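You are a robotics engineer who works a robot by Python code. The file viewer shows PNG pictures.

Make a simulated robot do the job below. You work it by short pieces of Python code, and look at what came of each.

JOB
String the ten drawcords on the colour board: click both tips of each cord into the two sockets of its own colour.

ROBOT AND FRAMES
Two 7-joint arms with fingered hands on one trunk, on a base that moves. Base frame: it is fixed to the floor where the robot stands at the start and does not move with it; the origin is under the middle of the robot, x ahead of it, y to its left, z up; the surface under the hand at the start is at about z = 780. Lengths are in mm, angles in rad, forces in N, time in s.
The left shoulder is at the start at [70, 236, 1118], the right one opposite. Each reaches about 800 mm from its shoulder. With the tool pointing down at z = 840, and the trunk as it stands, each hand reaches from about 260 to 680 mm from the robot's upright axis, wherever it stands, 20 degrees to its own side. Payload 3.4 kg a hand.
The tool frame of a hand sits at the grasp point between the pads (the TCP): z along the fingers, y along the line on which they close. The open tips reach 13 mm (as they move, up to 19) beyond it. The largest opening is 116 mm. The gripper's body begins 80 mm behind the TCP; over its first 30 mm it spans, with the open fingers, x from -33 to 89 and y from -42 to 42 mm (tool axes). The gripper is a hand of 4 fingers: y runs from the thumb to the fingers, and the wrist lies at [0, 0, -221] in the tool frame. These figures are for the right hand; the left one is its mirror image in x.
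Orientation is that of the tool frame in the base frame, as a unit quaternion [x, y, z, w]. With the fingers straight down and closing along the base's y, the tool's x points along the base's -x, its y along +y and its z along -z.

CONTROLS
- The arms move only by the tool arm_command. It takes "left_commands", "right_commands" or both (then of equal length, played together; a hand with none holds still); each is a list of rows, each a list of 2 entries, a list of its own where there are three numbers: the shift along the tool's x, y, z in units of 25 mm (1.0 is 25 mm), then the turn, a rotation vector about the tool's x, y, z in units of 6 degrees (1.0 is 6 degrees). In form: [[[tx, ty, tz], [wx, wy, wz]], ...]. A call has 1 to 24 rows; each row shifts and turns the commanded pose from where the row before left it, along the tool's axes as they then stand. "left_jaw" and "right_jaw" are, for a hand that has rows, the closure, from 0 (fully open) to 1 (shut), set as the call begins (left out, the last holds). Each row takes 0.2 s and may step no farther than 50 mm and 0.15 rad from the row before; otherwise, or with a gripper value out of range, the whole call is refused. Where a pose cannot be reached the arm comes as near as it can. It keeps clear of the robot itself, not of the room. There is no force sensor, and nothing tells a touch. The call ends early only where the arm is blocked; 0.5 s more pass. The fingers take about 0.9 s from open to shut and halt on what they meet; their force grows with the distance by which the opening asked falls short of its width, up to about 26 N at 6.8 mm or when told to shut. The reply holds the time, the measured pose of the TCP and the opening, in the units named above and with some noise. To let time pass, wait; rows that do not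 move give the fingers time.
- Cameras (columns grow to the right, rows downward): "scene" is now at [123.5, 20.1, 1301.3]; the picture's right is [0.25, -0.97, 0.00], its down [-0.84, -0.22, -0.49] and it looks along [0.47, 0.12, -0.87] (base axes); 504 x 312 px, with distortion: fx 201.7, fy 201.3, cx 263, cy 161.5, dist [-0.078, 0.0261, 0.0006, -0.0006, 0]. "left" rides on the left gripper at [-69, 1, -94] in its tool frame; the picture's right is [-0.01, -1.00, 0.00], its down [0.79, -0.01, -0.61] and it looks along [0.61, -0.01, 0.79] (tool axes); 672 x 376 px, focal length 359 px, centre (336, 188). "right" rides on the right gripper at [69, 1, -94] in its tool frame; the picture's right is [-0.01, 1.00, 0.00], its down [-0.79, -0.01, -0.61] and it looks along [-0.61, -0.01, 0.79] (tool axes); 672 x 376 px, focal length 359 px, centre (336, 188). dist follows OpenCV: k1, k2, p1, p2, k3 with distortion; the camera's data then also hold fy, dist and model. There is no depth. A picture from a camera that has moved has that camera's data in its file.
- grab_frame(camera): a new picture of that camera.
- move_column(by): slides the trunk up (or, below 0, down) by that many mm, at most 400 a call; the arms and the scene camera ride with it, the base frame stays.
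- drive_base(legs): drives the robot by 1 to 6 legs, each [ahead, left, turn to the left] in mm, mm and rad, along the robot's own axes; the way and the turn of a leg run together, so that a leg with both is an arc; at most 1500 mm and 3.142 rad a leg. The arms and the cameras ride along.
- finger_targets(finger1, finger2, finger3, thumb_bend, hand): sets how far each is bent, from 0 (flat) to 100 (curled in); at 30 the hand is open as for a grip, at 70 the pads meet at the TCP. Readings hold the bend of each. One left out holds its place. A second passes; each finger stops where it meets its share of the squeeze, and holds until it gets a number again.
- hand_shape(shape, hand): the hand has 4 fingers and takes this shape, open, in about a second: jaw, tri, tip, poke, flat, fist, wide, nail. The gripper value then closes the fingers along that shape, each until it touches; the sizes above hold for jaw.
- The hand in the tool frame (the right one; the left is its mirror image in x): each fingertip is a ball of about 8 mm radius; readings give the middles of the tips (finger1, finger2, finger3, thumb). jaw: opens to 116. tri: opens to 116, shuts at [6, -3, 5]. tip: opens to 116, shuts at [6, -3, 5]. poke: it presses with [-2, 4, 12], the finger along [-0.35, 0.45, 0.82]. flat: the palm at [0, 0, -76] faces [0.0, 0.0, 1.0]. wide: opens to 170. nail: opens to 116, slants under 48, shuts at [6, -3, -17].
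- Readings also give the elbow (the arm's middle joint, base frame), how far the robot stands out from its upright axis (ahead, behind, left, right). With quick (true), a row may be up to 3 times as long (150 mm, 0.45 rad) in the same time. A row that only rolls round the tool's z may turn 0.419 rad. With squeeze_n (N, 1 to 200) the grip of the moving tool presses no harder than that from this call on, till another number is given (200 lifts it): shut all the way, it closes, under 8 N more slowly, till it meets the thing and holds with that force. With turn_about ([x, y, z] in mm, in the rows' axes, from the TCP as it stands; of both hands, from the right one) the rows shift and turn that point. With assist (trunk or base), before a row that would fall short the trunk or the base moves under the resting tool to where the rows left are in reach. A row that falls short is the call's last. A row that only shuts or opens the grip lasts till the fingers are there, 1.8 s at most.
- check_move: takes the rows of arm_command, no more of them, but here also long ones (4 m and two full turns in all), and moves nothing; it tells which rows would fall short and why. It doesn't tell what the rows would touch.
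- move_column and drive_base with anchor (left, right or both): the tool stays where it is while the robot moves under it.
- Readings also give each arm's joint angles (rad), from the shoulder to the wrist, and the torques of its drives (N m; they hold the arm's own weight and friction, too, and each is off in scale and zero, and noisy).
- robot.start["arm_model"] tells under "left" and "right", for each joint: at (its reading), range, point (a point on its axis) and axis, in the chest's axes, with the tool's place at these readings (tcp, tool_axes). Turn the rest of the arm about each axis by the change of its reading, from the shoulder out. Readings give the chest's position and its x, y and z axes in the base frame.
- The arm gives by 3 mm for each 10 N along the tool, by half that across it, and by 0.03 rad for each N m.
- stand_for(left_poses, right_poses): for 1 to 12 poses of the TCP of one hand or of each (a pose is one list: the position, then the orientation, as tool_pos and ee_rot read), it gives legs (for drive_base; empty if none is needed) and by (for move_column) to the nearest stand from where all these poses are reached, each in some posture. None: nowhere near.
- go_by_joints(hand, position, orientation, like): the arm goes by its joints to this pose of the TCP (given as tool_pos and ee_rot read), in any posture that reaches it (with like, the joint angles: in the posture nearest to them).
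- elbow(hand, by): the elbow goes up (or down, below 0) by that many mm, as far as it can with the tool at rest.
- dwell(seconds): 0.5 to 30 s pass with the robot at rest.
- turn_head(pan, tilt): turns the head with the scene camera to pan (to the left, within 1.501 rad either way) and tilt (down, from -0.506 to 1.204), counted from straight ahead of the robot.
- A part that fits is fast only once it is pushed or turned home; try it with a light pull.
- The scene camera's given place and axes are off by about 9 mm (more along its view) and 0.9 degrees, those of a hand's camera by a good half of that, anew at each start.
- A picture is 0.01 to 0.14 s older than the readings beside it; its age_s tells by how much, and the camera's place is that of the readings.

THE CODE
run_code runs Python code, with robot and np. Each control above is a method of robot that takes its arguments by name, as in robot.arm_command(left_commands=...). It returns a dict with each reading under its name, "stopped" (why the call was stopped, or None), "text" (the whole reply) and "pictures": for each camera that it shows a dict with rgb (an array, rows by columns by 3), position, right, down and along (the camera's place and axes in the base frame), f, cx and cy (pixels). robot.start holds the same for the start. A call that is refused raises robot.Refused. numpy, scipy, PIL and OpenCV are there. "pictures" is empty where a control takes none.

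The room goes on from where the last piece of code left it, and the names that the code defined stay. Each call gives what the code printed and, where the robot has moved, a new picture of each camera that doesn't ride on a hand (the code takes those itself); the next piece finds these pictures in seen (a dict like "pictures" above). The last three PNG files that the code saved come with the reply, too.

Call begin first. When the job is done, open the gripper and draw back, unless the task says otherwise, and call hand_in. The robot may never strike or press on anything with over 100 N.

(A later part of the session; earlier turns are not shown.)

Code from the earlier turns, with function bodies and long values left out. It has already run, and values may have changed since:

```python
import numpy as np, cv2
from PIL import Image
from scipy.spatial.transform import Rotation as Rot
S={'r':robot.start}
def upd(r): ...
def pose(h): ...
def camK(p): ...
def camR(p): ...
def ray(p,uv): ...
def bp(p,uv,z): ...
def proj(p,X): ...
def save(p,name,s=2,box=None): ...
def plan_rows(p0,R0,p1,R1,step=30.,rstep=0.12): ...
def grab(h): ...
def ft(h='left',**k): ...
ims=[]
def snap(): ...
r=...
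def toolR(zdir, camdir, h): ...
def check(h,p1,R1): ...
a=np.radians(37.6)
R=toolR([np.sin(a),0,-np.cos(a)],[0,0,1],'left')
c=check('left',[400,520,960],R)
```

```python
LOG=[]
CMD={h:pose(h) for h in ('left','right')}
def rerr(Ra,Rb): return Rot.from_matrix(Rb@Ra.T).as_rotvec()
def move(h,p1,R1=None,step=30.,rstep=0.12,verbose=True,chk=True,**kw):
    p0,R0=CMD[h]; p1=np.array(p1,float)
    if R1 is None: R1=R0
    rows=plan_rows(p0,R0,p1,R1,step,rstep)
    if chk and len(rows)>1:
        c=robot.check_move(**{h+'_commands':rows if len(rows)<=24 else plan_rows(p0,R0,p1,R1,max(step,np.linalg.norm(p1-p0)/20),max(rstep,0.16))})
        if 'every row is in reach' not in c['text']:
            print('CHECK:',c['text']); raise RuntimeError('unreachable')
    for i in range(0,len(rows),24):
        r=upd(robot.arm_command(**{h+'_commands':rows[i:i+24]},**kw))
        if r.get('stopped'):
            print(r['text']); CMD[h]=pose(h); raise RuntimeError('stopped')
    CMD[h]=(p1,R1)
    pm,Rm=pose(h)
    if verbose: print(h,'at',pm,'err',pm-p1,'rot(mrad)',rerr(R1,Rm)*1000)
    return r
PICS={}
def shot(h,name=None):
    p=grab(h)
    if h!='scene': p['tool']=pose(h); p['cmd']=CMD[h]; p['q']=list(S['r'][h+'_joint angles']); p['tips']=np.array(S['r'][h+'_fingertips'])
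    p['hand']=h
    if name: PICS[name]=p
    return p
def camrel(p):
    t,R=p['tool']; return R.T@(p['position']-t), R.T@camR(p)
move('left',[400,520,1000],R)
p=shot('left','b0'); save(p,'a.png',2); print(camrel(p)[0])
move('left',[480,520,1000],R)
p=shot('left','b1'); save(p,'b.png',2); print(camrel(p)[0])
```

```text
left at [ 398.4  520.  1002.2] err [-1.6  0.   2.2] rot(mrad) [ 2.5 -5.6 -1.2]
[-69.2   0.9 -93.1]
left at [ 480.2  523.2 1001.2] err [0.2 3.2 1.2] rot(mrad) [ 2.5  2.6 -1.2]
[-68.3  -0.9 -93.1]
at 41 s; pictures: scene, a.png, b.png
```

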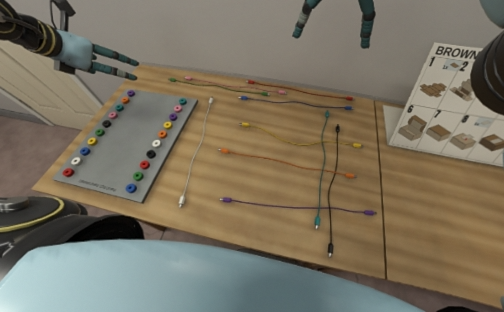

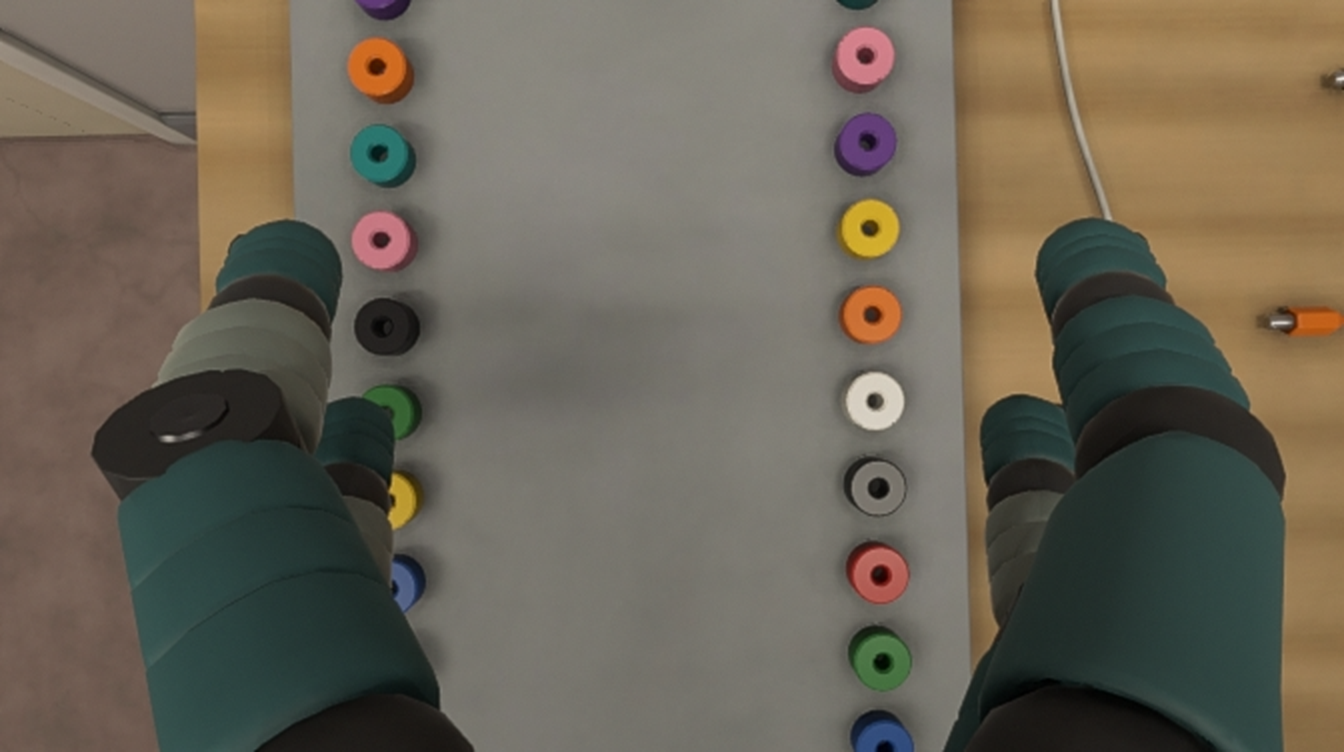

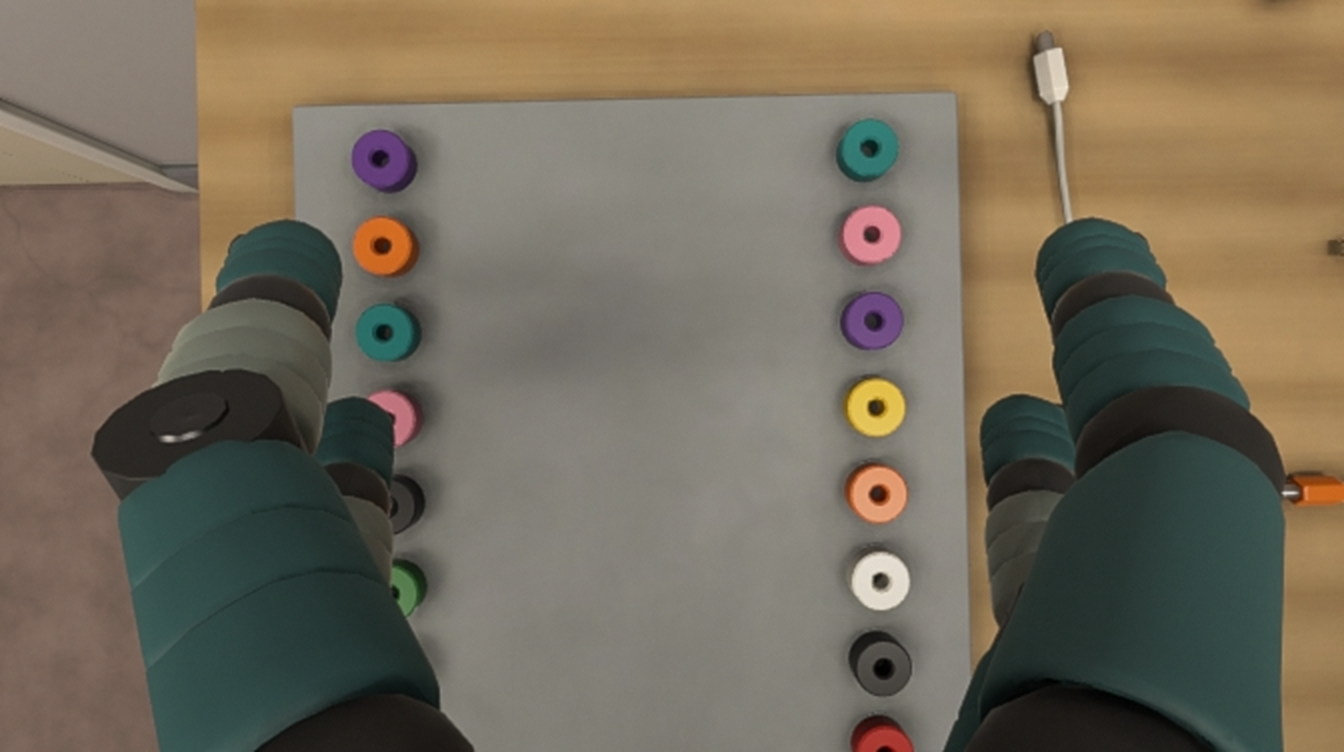

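```python
CAMOFF={'left':np.array([-69,1,-94.]),'right':np.array([69,1,-94.])}
def Rtilt(h,yaw,tilt,camtop=True):
    # fingers point toward azimuth yaw (deg), tilted tilt deg from straight down
    y=np.radians(yaw);t=np.radians(tilt)
    f=np.array([np.cos(y),np.sin(y),0]); z=f*np.sin(t)+np.array([0,0,-np.cos(t)])
    c=f*np.cos(t)+np.array([0,0,np.sin(t)])
    return toolR(z,c if camtop else -c,h)
def look(h,target,dist,R,ang=30.,**kw):
    # put target on the camera ray that lies ang deg from tool z
    s=1 if h=='left' else -1
    d=np.array([s*np.sin(np.radians(ang)),0,np.cos(np.radians(ang))])
    t=np.array(target,float)-R@(CAMOFF[h]+d*dist)
    return move(h,t,R,**kw)
r=upd(robot.hand_shape(shape='wide',hand='left'))
views=[((480,540,800),260,0,37),((330,540,800),260,0,37),((330,540,800),260,30,25),((430,540,800),300,-35,45),((450,440,800),200,-40,55),((450,640,800),200,20,20),((300,440,800),190,0,10),((400,540,800),330,60,30)]
ims=[]
for i,(t,d,yw,tl) in enumerate(views):
    try:
        look('left',t,d,Rtilt('left',yw,tl))
    except RuntimeError as e: print(i,e); continue
    robot.dwell(seconds=0.5)
    p=shot('left','b%d'%(i+2)); ims.append(p['rgb']); print(camrel(p)[0],S['r']['left_joint angles'],S['r']['chest position'])
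def mosaic(ims,name,n=2):
    ims=list(ims)
    while len(ims)%n: ims.append(np.zeros_like(ims[0]))
    Image.fromarray(np.vstack([np.hstack(ims[i:i+n]) for i in range(0,len(ims),n)])).save(name)
mosaic(ims,'a.png')
```

```text
left at [449.2 539.6 943.5] err [-0.6  0.6  2. ] rot(mrad) [ 1.9 -6.   0.6]
[-68.3   0.5 -93.2] [0.759, 1.993, -0.997, 1.883, -1.288, 0.653, -1.648] [2.4, 1.7, 1117.4]
left at [299.3 539.1 942.8] err [-0.5  0.1  1.3] rot(mrad) [ 1.9 -6.   0.6]
[-67.8  -0.1 -91.9] [1.068, 2.484, -1.412, 2.194, -1.021, 0.609, -2.072] [2.4, 1.8, 1118.1]
left at [329.4 538.5 946.2] err [-1.  -0.6  1.5] rot(mrad) [ 6.2 -2.7  4. ]
[-69.8   0.6 -93.2] [0.6, 2.407, -0.974, 2.217, -1.382, 0.684, -0.955] [1.5, 1.4, 1118.0]
left at [381.1 574.9 976.8] err [0.8 1.3 2.3] rot(mrad) [ 0.4 -2.2 -1.9]
[-69.9  -0.3 -92. ] [1.309, 1.977, -1.382, 1.499, -0.726, 1.196, -2.819] [1.7, 1.1, 1118.3]
left at [411.1 471.  869. ] err [-2.2  1.5 -1.8] rot(mrad) [-1.3 -2.1  0.6]
[-71.4   0.2 -92. ] [1.726, 1.958, -2.03, 1.726, -0.66, 0.852, -3.018] [2.3, 2.9, 1114.4]
left at [451.4 640.4 886.4] err [-0.9  0.6  1.4] rot(mrad) [ 1.7 -2.   2.4]
[-68.3   0.2 -93.2] [1.332, 1.602, -1.401, 1.356, -1.592, 1.154, -1.456] [2.8, 3.1, 1114.4]
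left at [310.8 440.3 875.6] err [-2.6  1.3  1.6] rot(mrad) [ 1.8 -1.7  2.2]
[-71.2  -0.5 -92.4] [1.414, 2.037, -1.546, 2.318, -1.655, 1.269, -1.272] [2.7, 1.4, 1118.1]
left at [ 394.8  528.4 1014.4] err [ 0.3 -0.1  0.3] rot(mrad) [ 0.3 -0.4  5.2]
[-67.7  -0.1 -94. ] [1.452, 1.74, -1.171, 2.086, -1.934, 1.698, -0.248] [3.2, 1.5, 1118.2]
at 62 s; pictures: scene, a.png
```

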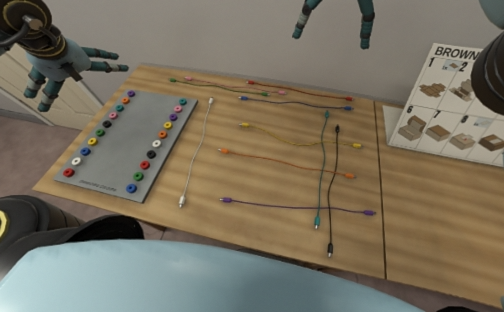

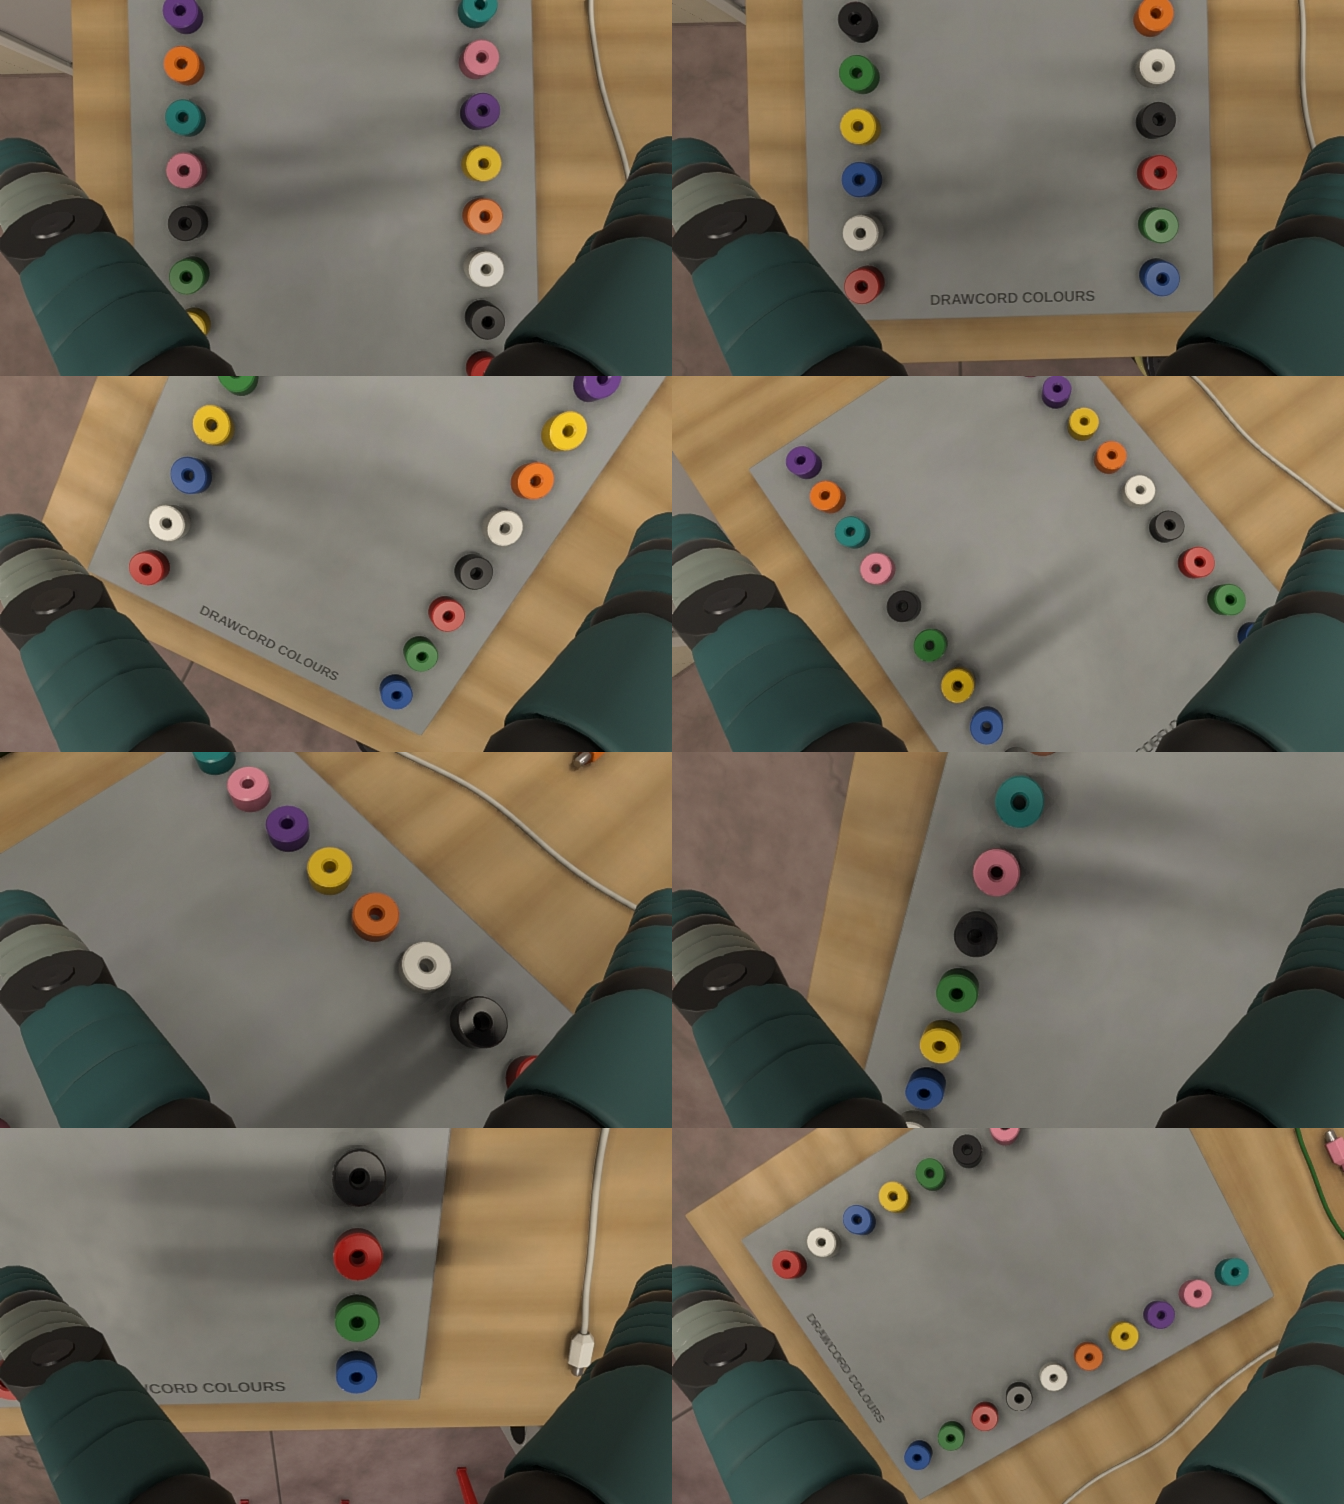

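```python
from scipy.optimize import least_squares, minimize
from scipy.ndimage import map_coordinates, gaussian_filter
LC=['red','white','blue','yellow','green','black','pink','teal','orange','purple']
RC=['blue','green','red','black','white','orange','yellow','purple','pink','teal']
man={'b0':{('L',8):(188.5,33),('L',6):(190.5,120),('R',8):(432.5,27.5),('R',4):(437.5,200.5),('R',1):(441.5,331)},
'b1':{('L',9):(190,79),('L',7):(192,166),('R',9):(435,74),('R',4):(440,290.5)},
'b2':{('L',8):(181,64),('L',4):(186,277),('R',8):(481,57),('R',4):(486,269)},
'b3':{('L',4):(184,73),('L',0):(189,287),('R',5):(484,13),('R',0):(490,279)},
'b4':{('L',3):(211,49),('L',0):(146,193),('R',6):(568,55),('R',0):(396,319)},
'b5':{('L',9):(129,84),('L',3):(285,310),('R',6):(412,45),('R',1):(558,223)},
'b6':{('R',8):(247,32),('R',6):(329,115),('R',4):(426,213)},
'b7':{('L',7):(347,50),('L',4):(284,242),('L',2):(251,342)},
'b8':{('R',3):(359,50),('R',2):(358,130),('R',0):(356,249)},
'b9':{('L',0):(114,137),('L',4):(257,45),('R',0):(245,328),('R',9):(563,144)}}
CAL={'left':np.zeros(6),'right':np.zeros(6)}
def corr(p,c=None):
    if c is None: c=CAL.get(p.get('hand'),np.zeros(6))
    R0=camR(p); U,_,Vt=np.linalg.svd(R0); R0=U@Vt
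    R=R0@Rot.from_rotvec(c[3:6]/1000).as_matrix()
    q=dict(p); q['position']=np.array(p['position'])+R0@c[:3]; q['right'],q['down'],q['along']=R.T; q['hand']=None; q['h']=p.get('hand')
    return q
def sock(g,side,i):
    x0,y0,z,th,pitch,W=g
    u=np.array([np.cos(th),np.sin(th),0]);v=np.array([-np.sin(th),np.cos(th),0])
    return np.array([x0,y0,z])+u*pitch*(i-4.5)+v*W/2*(1 if side=='L' else -1)
def resid(x,obs):
    out=[]
    for n,o in obs.items():
        q=corr(PICS[n],x[6:12])
        for (s,i),uv in o.items(): out+=list(proj(q,sock(x[:6],s,i))[0]-uv)
    return np.r_[out,x[6:9]/10,x[9:12]/20]
x0=np.r_[400,540,800,0,38,216,np.zeros(6)]
sol=least_squares(resid,x0,args=(man,)); print(np.round(sol.x,3).tolist(),np.std(sol.fun)); 
k=0
for n,o in man.items(): print(n,sol.fun[k:k+2*len(o)]); k+=2*len(o)
G=sol.x[:6]; CAL['left']=sol.x[6:]
```

```text
[405.002, 540.58, 804.312, 0.022, 39.007, 220.494, -1.075, -1.042, -9.737, 0.447, -1.404, 8.034] 0.8753908143739424
b0 [ 0.3  1.   0.2  0.2  0.2  0.5 -0.   0.  -0.4 -0.1]
b1 [-1.5 -0.1 -1.7 -0.1 -0.7 -0.4 -0.6  0.5]
b2 [ 1.1 -0.5  1.4 -1.4  1.  -0.7  0.9 -0.6]
b3 [-0.6 -1.6 -0.2 -1.7  0.4 -2.1  0.5 -1.2]
b4 [-0.2  0.6 -0.2 -0.2 -0.2  1.  -0.1  0.9]
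b5 [0.9 1.2 1.1 0.5 1.3 0.9 1.5 1.5]
b6 [-0.7  0.4 -1.3  0.3 -1.9  0.7]
b7 [ 0.1 -0.7  0.5 -0.5  1.1 -1. ]
b8 [ 0.2  1.6  0.4 -0.1  1.1  0.2]
b9 [-1.  -0.4 -1.2  0.2 -1.   1.6 -1.2 -0.1]
at 62 s; pictures: none, as the robot has not moved
```

```python
def samp(img,uv):
    return np.stack([map_coordinates(img[...,c],[uv[:,1],uv[:,0]],order=1,mode='nearest') for c in range(3)],-1)
def rect(q,C,half=20,res=0.25,ax=None):
    g=np.arange(-half,half+1e-6,res)
    if ax is None: ax=(np.array([0,-1,0.]),np.array([-1,0,0.]))
    A,B=np.meshgrid(g,g); X=np.array(C)+A.reshape(-1,1)*ax[0]+B.reshape(-1,1)*ax[1]
    uv=proj(q,X).astype(np.float32).reshape(len(g),len(g),2)
    return cv2.remap(q['rgb'],uv[...,0],uv[...,1],cv2.INTER_CUBIC)
ims=[]
for n,s,i in [('b6','R',4),('b6','R',5),('b6','R',6),('b6','R',8),('b8','R',2),('b8','R',0),('b7','L',6),('b7','L',3)]:
    q=corr(PICS[n]); im=rect(q,sock(G,s,i),20,0.125); ims.append(im)
mosaic(ims,'a.png',4)
save(PICS['b8'],'b.png',8,(530,170,640,280))
```

```text
at 62 s; pictures: a.png, b.png
```

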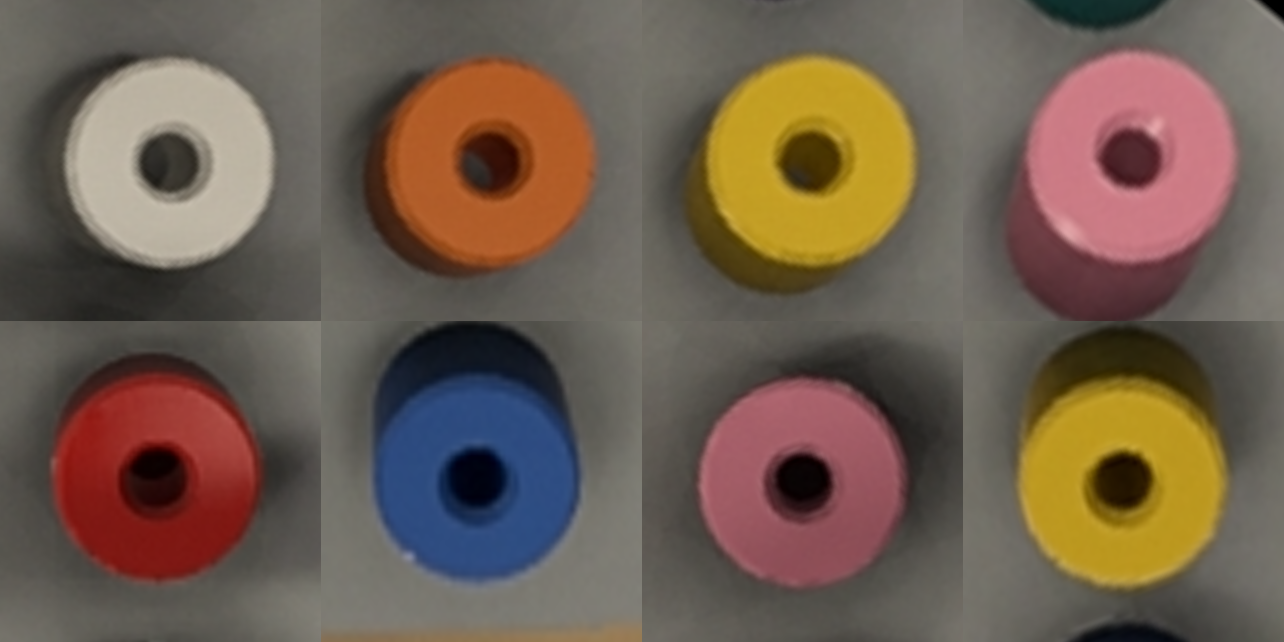

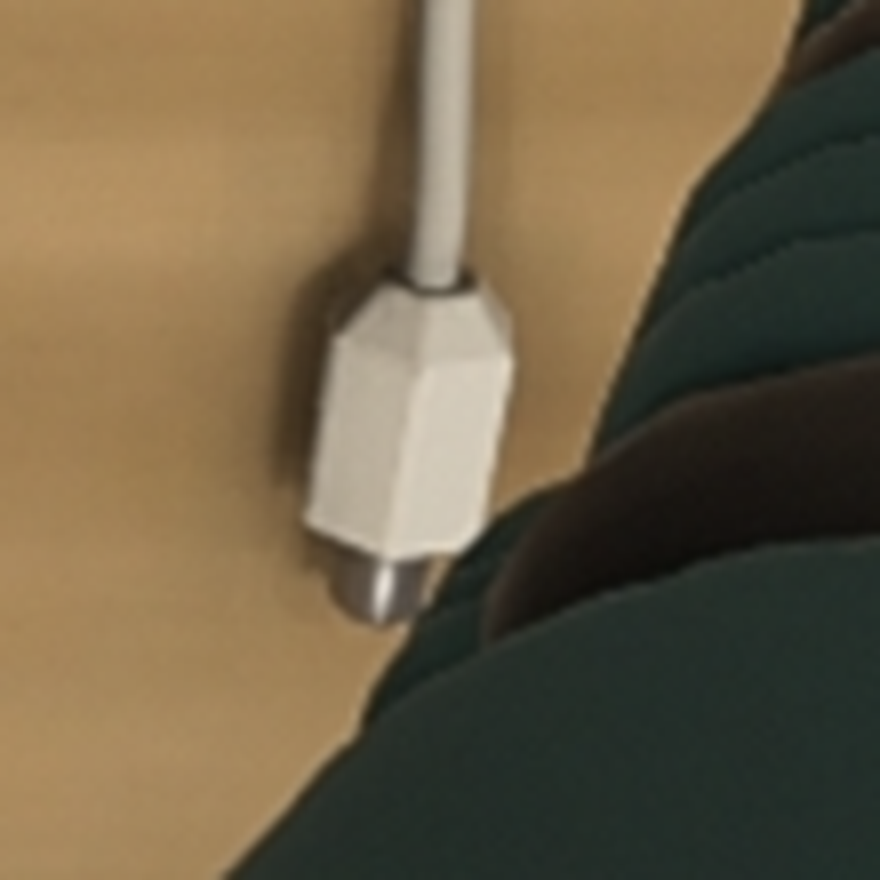

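```python
def fit_socket(q,C,search=3.0):
    res=0.2; half=20
    im=rect(q,C,half,res).astype(np.float32)
    im=np.sqrt(im+8)*10
    im=cv2.GaussianBlur(im,(0,0),1.5)
    gx=cv2.Sobel(im,cv2.CV_32F,1,0,ksize=3)/8; gy=cv2.Sobel(im,cv2.CV_32F,0,1,ksize=3)/8
    th=np.linspace(0,2*np.pi,72,endpoint=False); cs=np.c_[np.cos(th),np.sin(th)]
    def sc(c,r):
        uv=(half+c+cs*r)/res
        g=samp(gx,uv)*cs[:,:1]+samp(gy,uv)*cs[:,1:]
        return np.sqrt(np.linalg.norm(g,axis=1)).mean()
    f=lambda c: -(sc(c,12.8)+0.35*sc(c,4.4))
    gs=np.arange(-search,search+.01,0.6)
    best=min(((f(np.array([a,b])),a,b) for a in gs for b in gs))
    s=minimize(f,best[1:],method='Nelder-Mead',options=dict(xatol=0.01,fatol=1e-4,initial_simplex=np.array([best[1:],np.add(best[1:],[.3,0]),np.add(best[1:],[0,.3])])))
    return np.array(C)+np.array([-s.x[1],-s.x[0],0]),-s.fun
def fingermask_wide(uv):
    u,v=uv; uu=min(u,672-u+8)
    return v>110 and uu<(v-110)*0.85+55
auto={}
for n in man:
    q=corr(PICS[n]); o={}
    for s in 'LR':
        for i in range(10):
            C=sock(G,s,i); uv=proj(q,C)[0]
            rad=13*q['f']/np.linalg.norm(C-q['position'])
            if not(rad<uv[0]<672-rad and rad<uv[1]<376-rad): continue
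            if n in('b0','b1'):
                if s=='L' and uv[1]>180: continue
            elif fingermask_wide(uv): continue
            X,scv=fit_socket(q,C)
            o[(s,i)]=proj(q,X)[0]
    auto[n]=o
names=list(auto)
def resid2(x,obs,names,sp=0.7,sr=2.0):
    out=[]
    for k,n in enumerate(names):
        q=corr(PICS[n],x[6:12]+x[12+6*k:18+6*k])
        ks=list(obs[n]); 
        out+=list(((proj(q,[sock(x[:6],s,i) for s,i in ks])-np.array([obs[n][kk] for kk in ks]))/0.25).ravel())
    e=x[12:].reshape(-1,6)
    return np.r_[out,x[6:9]/6,x[9:12]/10,(e[:,:3]/sp).ravel(),(e[:,3:]/sr).ravel()]
x0=np.r_[G,CAL['left'],np.zeros(6*len(names))]
sol=least_squares(resid2,x0,args=(auto,names),loss='soft_l1'); print(np.round(sol.x[:12],4).tolist())
cov=np.linalg.inv(sol.jac.T@sol.jac); print(np.round(np.sqrt(np.diag(cov))[:12],3).tolist())
k=0
for j,n in enumerate(names):
    m=2*len(auto[n]); print(n,m//2,round(float(np.sqrt(np.mean(sol.fun[k:k+m]**2))*.25),2),sol.x[12+6*j:18+6*j]); k+=m
```

```text
[405.4552, 540.7886, 804.2085, 0.0218, 39.0015, 219.9507, -2.3124, -0.6977, -9.2938, 2.3525, 2.4127, 9.0448]
[0.814, 0.854, 1.797, 0.004, 0.131, 0.735, 0.843, 0.832, 1.658, 1.295, 1.24, 3.86]
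b0 12 0.23 [ 0.2  0.1  0.9  0.1 -0.4 -0.3]
b1 10 0.17 [-0.6  0.  -0.9 -0.2 -1.3  1.2]
b2 9 0.24 [ 0.5 -0.6  0.2  0.6  0.9 -0.6]
b3 9 0.25 [-0.2 -0.6 -0.9  1.7 -0.  -1.3]
b4 11 0.35 [-0.2  0.2  0.6  0.2  0.9  1.4]
b5 14 0.23 [ 0.9  0.6  0.  -0.9 -0.8  0.6]
b6 6 0.4 [-1.   0.2  0.3 -0.9 -0.5  0.3]
b7 6 0.19 [ 0.9 -0.3 -1.3  0.1  0.4  1.7]
b8 4 0.09 [ 0.2  0.2  0.2 -0.2  0.8 -1.1]
b9 16 0.23 [-0.8  0.1  0.  -0.2  0.1 -1.3]
at 62 s; pictures: none, as the robot has not moved
```

```python
G=sol.x[:6].copy(); CAL['left']=sol.x[6:12].copy()
move('left',[330,520,1050],Rtilt('left',0,20))
move('left',[330,520,1050],Rtilt('left',0,-5))
p=shot('left','base0'); ims=[p['rgb']]
move('left',[300,560,1050],Rtilt('left',50,-10))
p=shot('left','base1'); ims.append(p['rgb'])
mosaic(ims,'a.png',1)
ims=[]
for pan,tilt in [(1.5,1.0),(1.5,0.5),(-1.5,1.0),(0,0.6)]:
    r=upd(robot.turn_head(pan=pan,tilt=tilt)); p=shot('scene','h%.1f_%.1f'%(pan,tilt)); ims.append(cv2.resize(p['rgb'],(756,468),interpolation=cv2.INTER_CUBIC))
mosaic(ims,'b.png'); print(r['stands out'])
```

```text
left at [ 330.2  520.5 1050.8] err [0.2 0.5 0.8] rot(mrad) [ 0.3 -2.6 -2. ]
left at [ 330.4  520.3 1049.9] err [ 0.4  0.3 -0.1] rot(mrad) [ 1.8 -1.2 -4.1]
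left at [ 299.   559.2 1049.6] err [-1.  -0.8 -0.4] rot(mrad) [ 3.4 -2.6  4.3]
[601.0, 263.0, 654.0, 292.0]
at 76 s; pictures: scene, a.png, b.png
```

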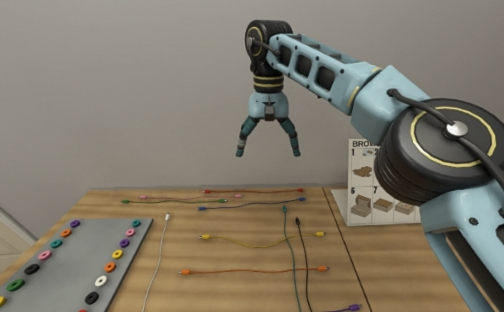

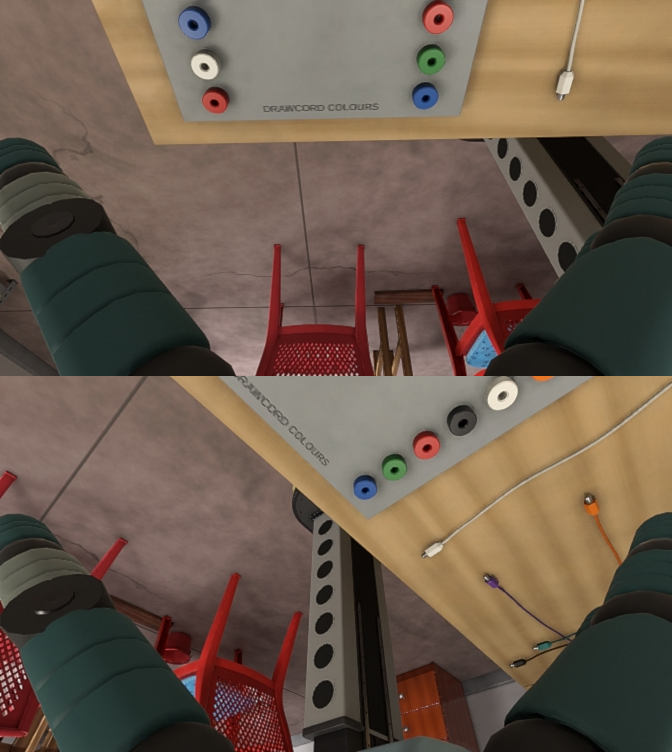

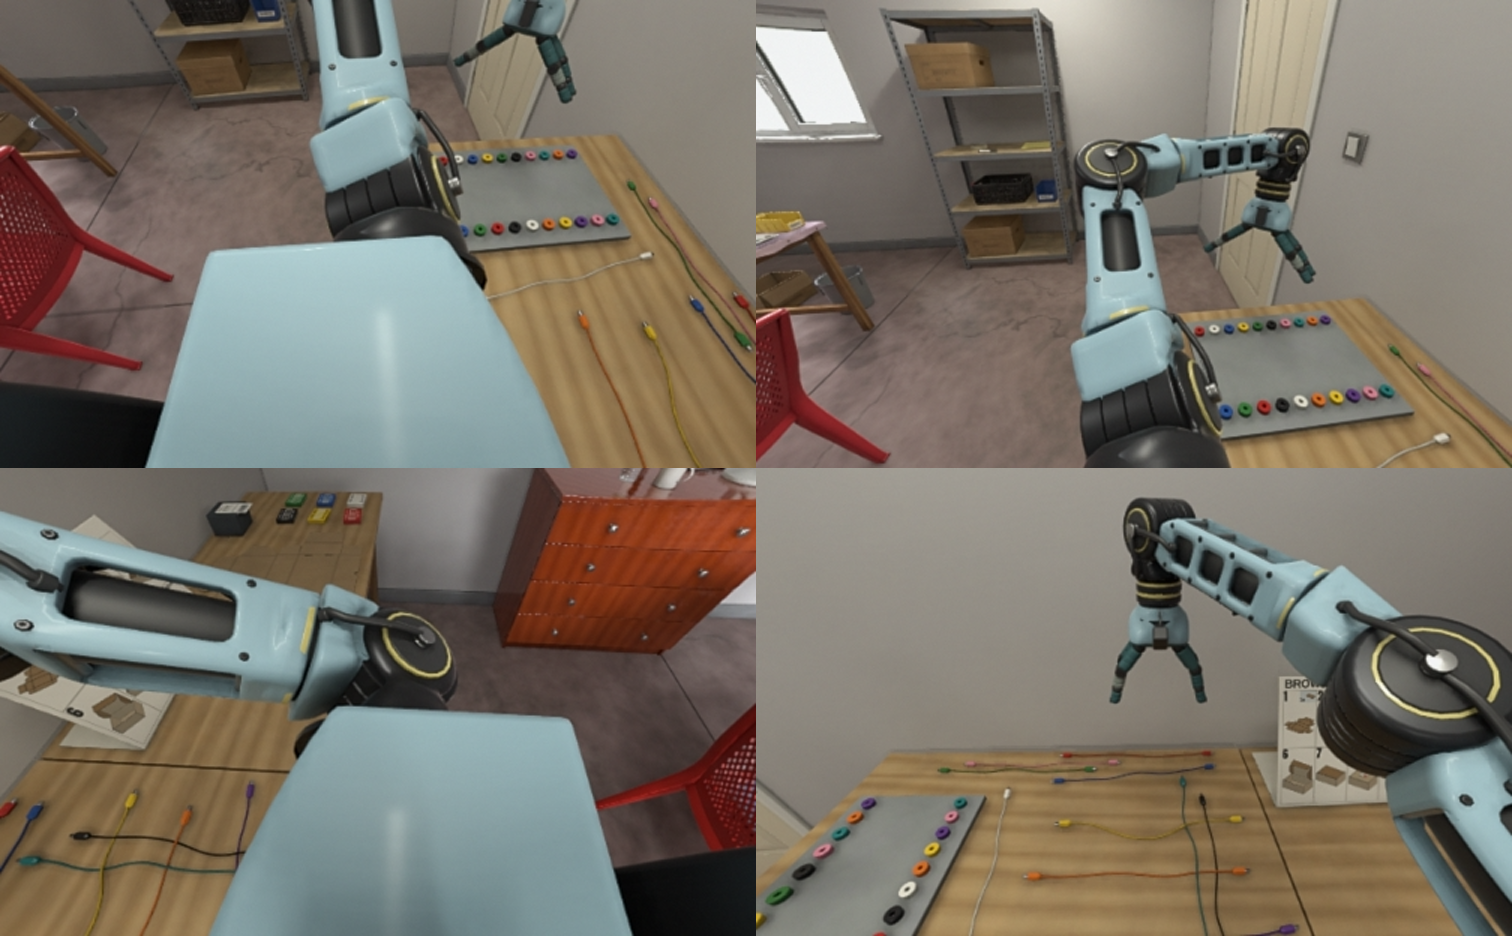

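```python
q=corr(PICS['base0'])
for uv in [(278,245),(361,245),(461,220)]: print('chair foot',bp(q,uv,0))
print('chair seat edge',bp(q,(320,325),430))
print('table corner',bp(q,(155,144),780),bp(q,(600,135),780))
q=corr(PICS['base1']); print('base rim',bp(q,(293,120),200),bp(q,(293,120),100),'column',bp(q,(345,345),900))
q=corr(PICS['h1.5_1.0']); 
for uv in [(172/1.5,278/1.5),(138/1.5,368/1.5)]: print('chair foot',bp(q,uv,0))
AM=robot.start['arm_model']
def fk(h,qv,full=False):
    m=AM[h]; R=np.eye(3); t=np.zeros(3); pts=[];axs=[]
    for a,pt,q0,qq in zip(m['axis'],m['point'],m['at'],qv):
        a=np.array(a)/np.linalg.norm(a); pt=np.array(pt)
        pts.append(R@pt+t); axs.append(R@a)
        Ri=cv2.Rodrigues(a*(qq-q0))[0]
        t=R@(pt-Ri@pt)+t; R=R@Ri
    P=R@np.array(m['tcp'])+t; Rt=R@np.array(m['tool_axes']).T
    return (P,Rt,np.array(pts),np.array(axs)) if full else (P,Rt)
def chest():
    r=S['r']; return np.array(r['chest position']),np.array(r['chest axes']).T
for n in names:
    p=PICS[n]; P,Rt=fk('left',p['q']); c,Rc=chest()
    print(n,Rc@P+c-p['tool'][0])
for h in AM:
    pt=np.array(AM[h]['point']); print(h,np.linalg.norm(pt[3]-pt[1]),np.linalg.norm(pt[5]-pt[3]))
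qq=np.array(AM['left']['at']); 
for e in [0.035,0.3,0.6,2.5]:
    qq[3]=e; P,Rt,pts,ax=fk('left',qq,True); print(e,np.linalg.norm(pts[5]-pts[1]))
```

```text
chair foot [-1004.8   805.2     0. ]
chair foot [-1005.9   389.9     0. ]
chair foot [-823.3  -68.8    0. ]
chair seat edge [-985.9  582.1  430. ]
table corner [157.4 742.2 780. ] [170.2 201.8 780. ]
base rim [-180.9  183.5  200. ] [-238.2  135.6  100. ] column [-57.9 102.3 900. ]
chair foot [-995.8  782.1    0. ]
chair foot [-1009.2   361.      0. ]
b0 [-2.2 -2.   2.1]
b1 [-2.7 -2.7  4. ]
b2 [-3.4 -2.3  2. ]
b3 [-1.7 -1.8  1.7]
b4 [-1.9 -1.8  2.3]
b5 [-3.  -4.5  2.7]
b6 [-1.  -3.7  6.1]
b7 [-2.9 -2.5  6. ]
b8 [-1.1 -3.5  0.9]
b9 [-3.9 -2.7  2. ]
left 274.9839268030043 304.8582293460355
right 275.02758043512654 304.81459938789015
0.035 577.9101493418732
0.3 579.0979958251386
0.6 568.2302062009277
2.5 238.0367342650672
at 76 s; pictures: none, as the robot has not moved
```

```python
r=upd(robot.turn_head(pan=0.25,tilt=1.0))
move('left',[380,560,1050],Rtilt('left',0,20))
r=upd(robot.hand_shape(shape='wide',hand='right'))
def ik(h,P,Rt,q0,base=None,iters=60,w=None):
    # P,Rt in base frame; base=(chest pos, chest R)
    c,Rc=base if base is not None else chest()
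    Pl=Rc.T@(np.array(P)-c)+np.array([-2.4,-2.6,2.5])*(1 if h=='left' else np.array([1,1,1])); Rl=Rc.T@Rt
    rg=np.array(AM[h]['range']); lo=rg[:,0]+0.03; hi=rg[:,1]-0.03
    qv=np.clip(np.array(q0,float),lo,hi)
    for it in range(iters):
        p,R,pts,ax=fk(h,qv,True)
        e=np.r_[(Pl-p)/300,cv2.Rodrigues(Rl@R.T)[0].ravel()]
        if np.linalg.norm(e)<1e-3: return qv,True
        J=np.r_[np.cross(ax,p-pts).T/300,ax.T]
        free=np.ones(7,bool)
        for _ in range(3):
            Jf=J*free
            dq=Jf.T@np.linalg.solve(Jf@Jf.T+1e-3*np.eye(6),e)
            bad=((qv<=lo)&(dq<0))|((qv>=hi)&(dq>0))
            if not bad.any(): break
            free&=~bad
        m=np.abs(dq).max()
        if m>0.4: dq*=0.4/m
        qv=np.clip(qv+dq,lo,hi)
    return qv,False
def margin(h,qv):
    rg=np.array(AM[h]['range']); return np.minimum(qv-rg[:,0],rg[:,1]-qv)
def postures(h,P,Rt,n=30,base=None,seed=0):
    rng=np.random.default_rng(seed); rg=np.array(AM[h]['range']); out=[]
    c,Rc=base if base is not None else chest()
    for i in range(n):
        qv,ok=ik(h,P,Rt,rg[:,0]+(rg[:,1]-rg[:,0])*rng.uniform(.1,.9,7),base)
        if ok: out.append((margin(h,qv).min(),qv,Rc@fk(h,qv,True)[2][3]+c))
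    return sorted(out,key=lambda x:-x[0])
for m,qv,el in postures('right',[420,-50,1000],Rtilt('right',0,37))[:10]: print(round(m,2),np.round(qv,2).tolist(),el)
print(check('right',[450,-50,1050],Rtilt('right',0,37))['text'])
```

```text
left at [ 378.7  560.4 1049.3] err [-1.3  0.4 -0.7] rot(mrad) [-3.9 -0.6 -0.7]
0.21 [1.73, 0.55, -1.48, 2.3, -1.99, 1.72, 0.13] [ 314.3 -355.4 1161.4]
0.21 [2.58, 0.35, -2.15, 2.3, -1.6, 1.01, 0.29] [ 224.1 -306.9 1336.2]
0.21 [2.09, 0.53, -1.77, 2.3, -1.83, 1.45, 0.23] [ 289.2 -351.5 1239.3]
0.1 [2.15, 0.52, -1.82, 2.3, 1.33, -1.4, -2.91] [ 284.1 -349.1 1250.4]
0.08 [1.43, 0.49, -1.24, 2.3, -2.17, 1.93, 0.01] [ 322.2 -342.2 1092.4]
0.06 [1.41, 0.49, -1.22, 2.3, -2.18, 1.94, -0.0] [ 322.3 -340.9 1088. ]
0.06 [1.4, 0.48, -1.22, 2.3, -2.18, 1.95, -0.01] [ 322.3 -340.6 1087. ]
0.03 [1.37, 0.47, -1.19, 2.3, -2.21, 1.97, -0.03] [ 322.2 -337.8 1078.8]
0.03 [1.86, 0.55, -1.59, 2.3, 1.21, -1.62, -2.97] [ 307.1 -356.4 1190.4]
every row is in reach
right fingertips at the last pose, as now bent (base frame): [[455.0, -146.0, 1071.0], [425.0, -146.0, 1048.0], [425.0, 42.0, 1048.0], [454.0, 42.0, 1072.0]]
at 80 s; pictures: scene
```

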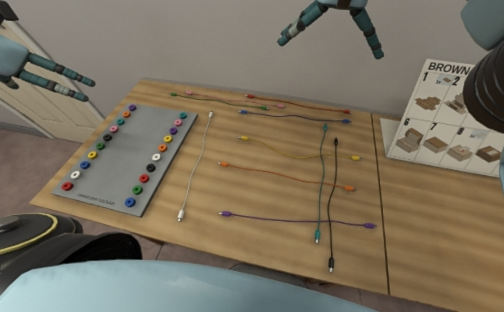

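```python
move('right',[450,-50,1050],Rtilt('right',0,37))
ims=[]
for i,(t,d,yw,tl) in enumerate([((450,-100,785),280,0,37),((300,-120,785),280,0,30),((660,-80,785),260,0,40),((660,150,785),260,30,50),((420,160,785),260,30,37)]):
    try: look('right',t,d,Rtilt('right',yw,tl))
    except RuntimeError as e: print(i,e); continue
    p=shot('right','c%d'%i); ims.append(p['rgb']); print(S['r']['right_joint angles'],S['r']['chest position'])
mosaic(ims,'a.png')
```

```text
right at [ 447.4  -52.7 1048.7] err [-2.6 -2.7 -1.3] rot(mrad) [-1.3 -7.8 -2.5]
right at [ 413.8 -101.3  945.5] err [-3.5 -2.3 -0.8] rot(mrad) [-1.3 -7.8 -2.5]
[2.147, 0.668, -2.04, 2.464, -2.028, 1.307, 0.304] [1.5, 1.5, 1117.3]
CHECK: right hand would fall short: row 1, 2, 3, 4, 5 (row 1: joint 4 at its end (1 is at the shoulder); short by 8.0 mm and 0.0 rad; the last pose is in reach with the trunk moved by -200.0 mm; with assist the robot looks for a place from which the rows are in reach)
right fingertips at the last pose, as now bent (base frame): [[295.0, -215.0, 969.0], [262.0, -215.0, 950.0], [262.0, -27.0, 950.0], [294.0, -26.0, 970.0]]
1 unreachable
right at [621.4 -79.8 925.5] err [-1.  -0.8  0.8] rot(mrad) [0.  0.2 0. ]
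[1.911, 0.419, -2.063, 1.642, -2.018, 0.993, -0.127] [1.8, 1.0, 1118.5]
right at [604.1 118.  917. ] err [-2.3 -2.2  1. ] rot(mrad) [-5.8 -3.4 -2. ]
[1.798, 0.07, -2.026, 1.436, -2.21, 0.691, -0.237] [1.8, 1.4, 1119.2]
right at [390.3 146.2 924.4] err [-3.   0.4 -2.1] rot(mrad) [-3.6 -8.5 -2.8]
[1.946, -0.017, -1.848, 1.953, -2.019, 1.133, 0.07] [1.6, 1.6, 1116.9]
at 94 s; pictures: scene, a.png
```

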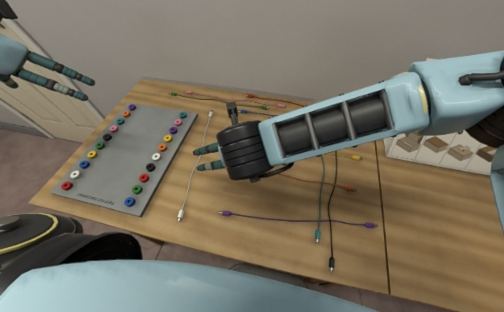

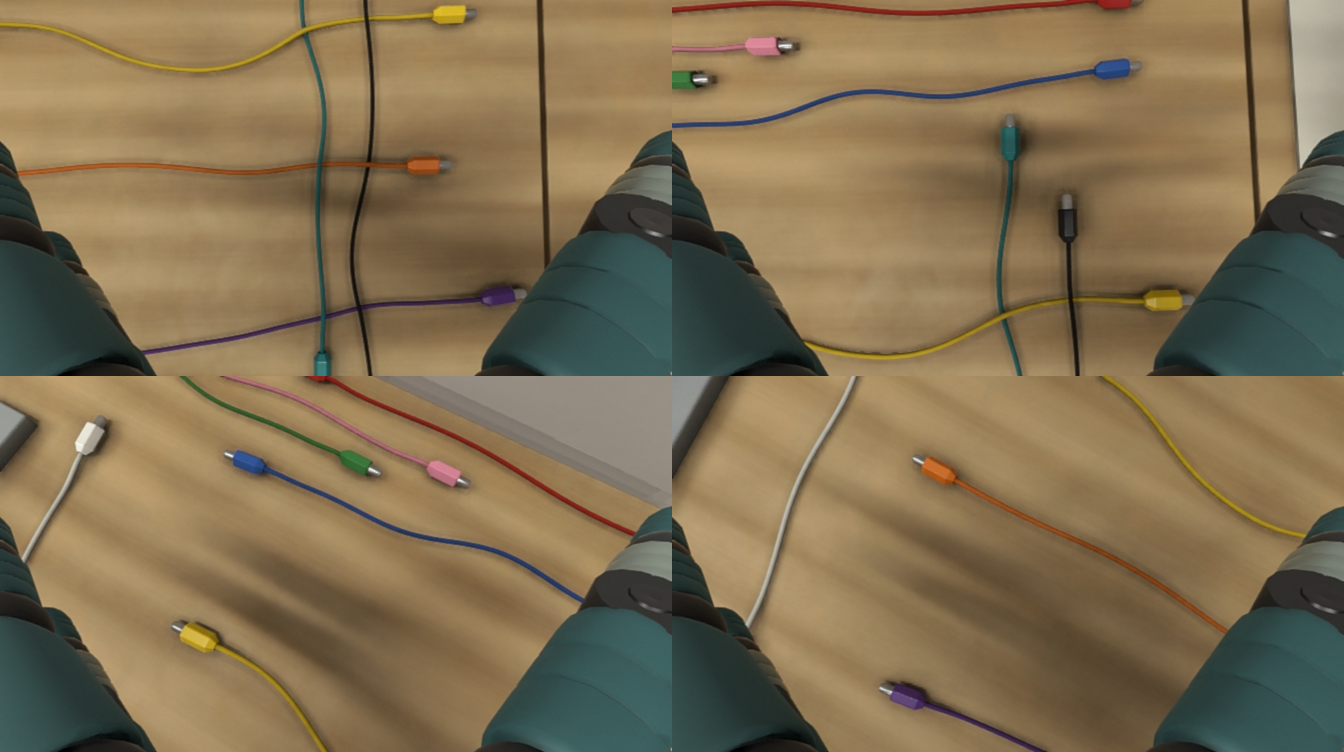

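```python
p=PICS['c0']
ims=[cv2.resize(p['rgb'][y-30:y+30,285:395],None,fx=6,fy=6,interpolation=cv2.INTER_CUBIC) for y in (32,165,310)]
ims.append(cv2.resize(PICS['c2']['rgb'][275:335,305:415],None,fx=6,fy=6,interpolation=cv2.INTER_CUBIC))
mosaic(ims,'a.png')
ims=[]
for n,uv in [('c0',(425,166)),('c0',(450,15)),('c2',(338,142)),('c2',(441,69)),('c4',(265,94)),('c3',(198,260))]:
    q=corr(PICS[n]); C=bp(q,uv,786); print(C); ims.append(rect(q,C,25,0.125))
mosaic(ims,'b.png',3)
```

```text
[ 426.6 -167.4  786. ]
[ 543.1 -187.8  786. ]
[656.7 -81.2 786. ]
[ 709.5 -156.3  786. ]
[420.2 219.5 786. ]
[538.9 189.8 786. ]
at 94 s; pictures: a.png, b.png
```

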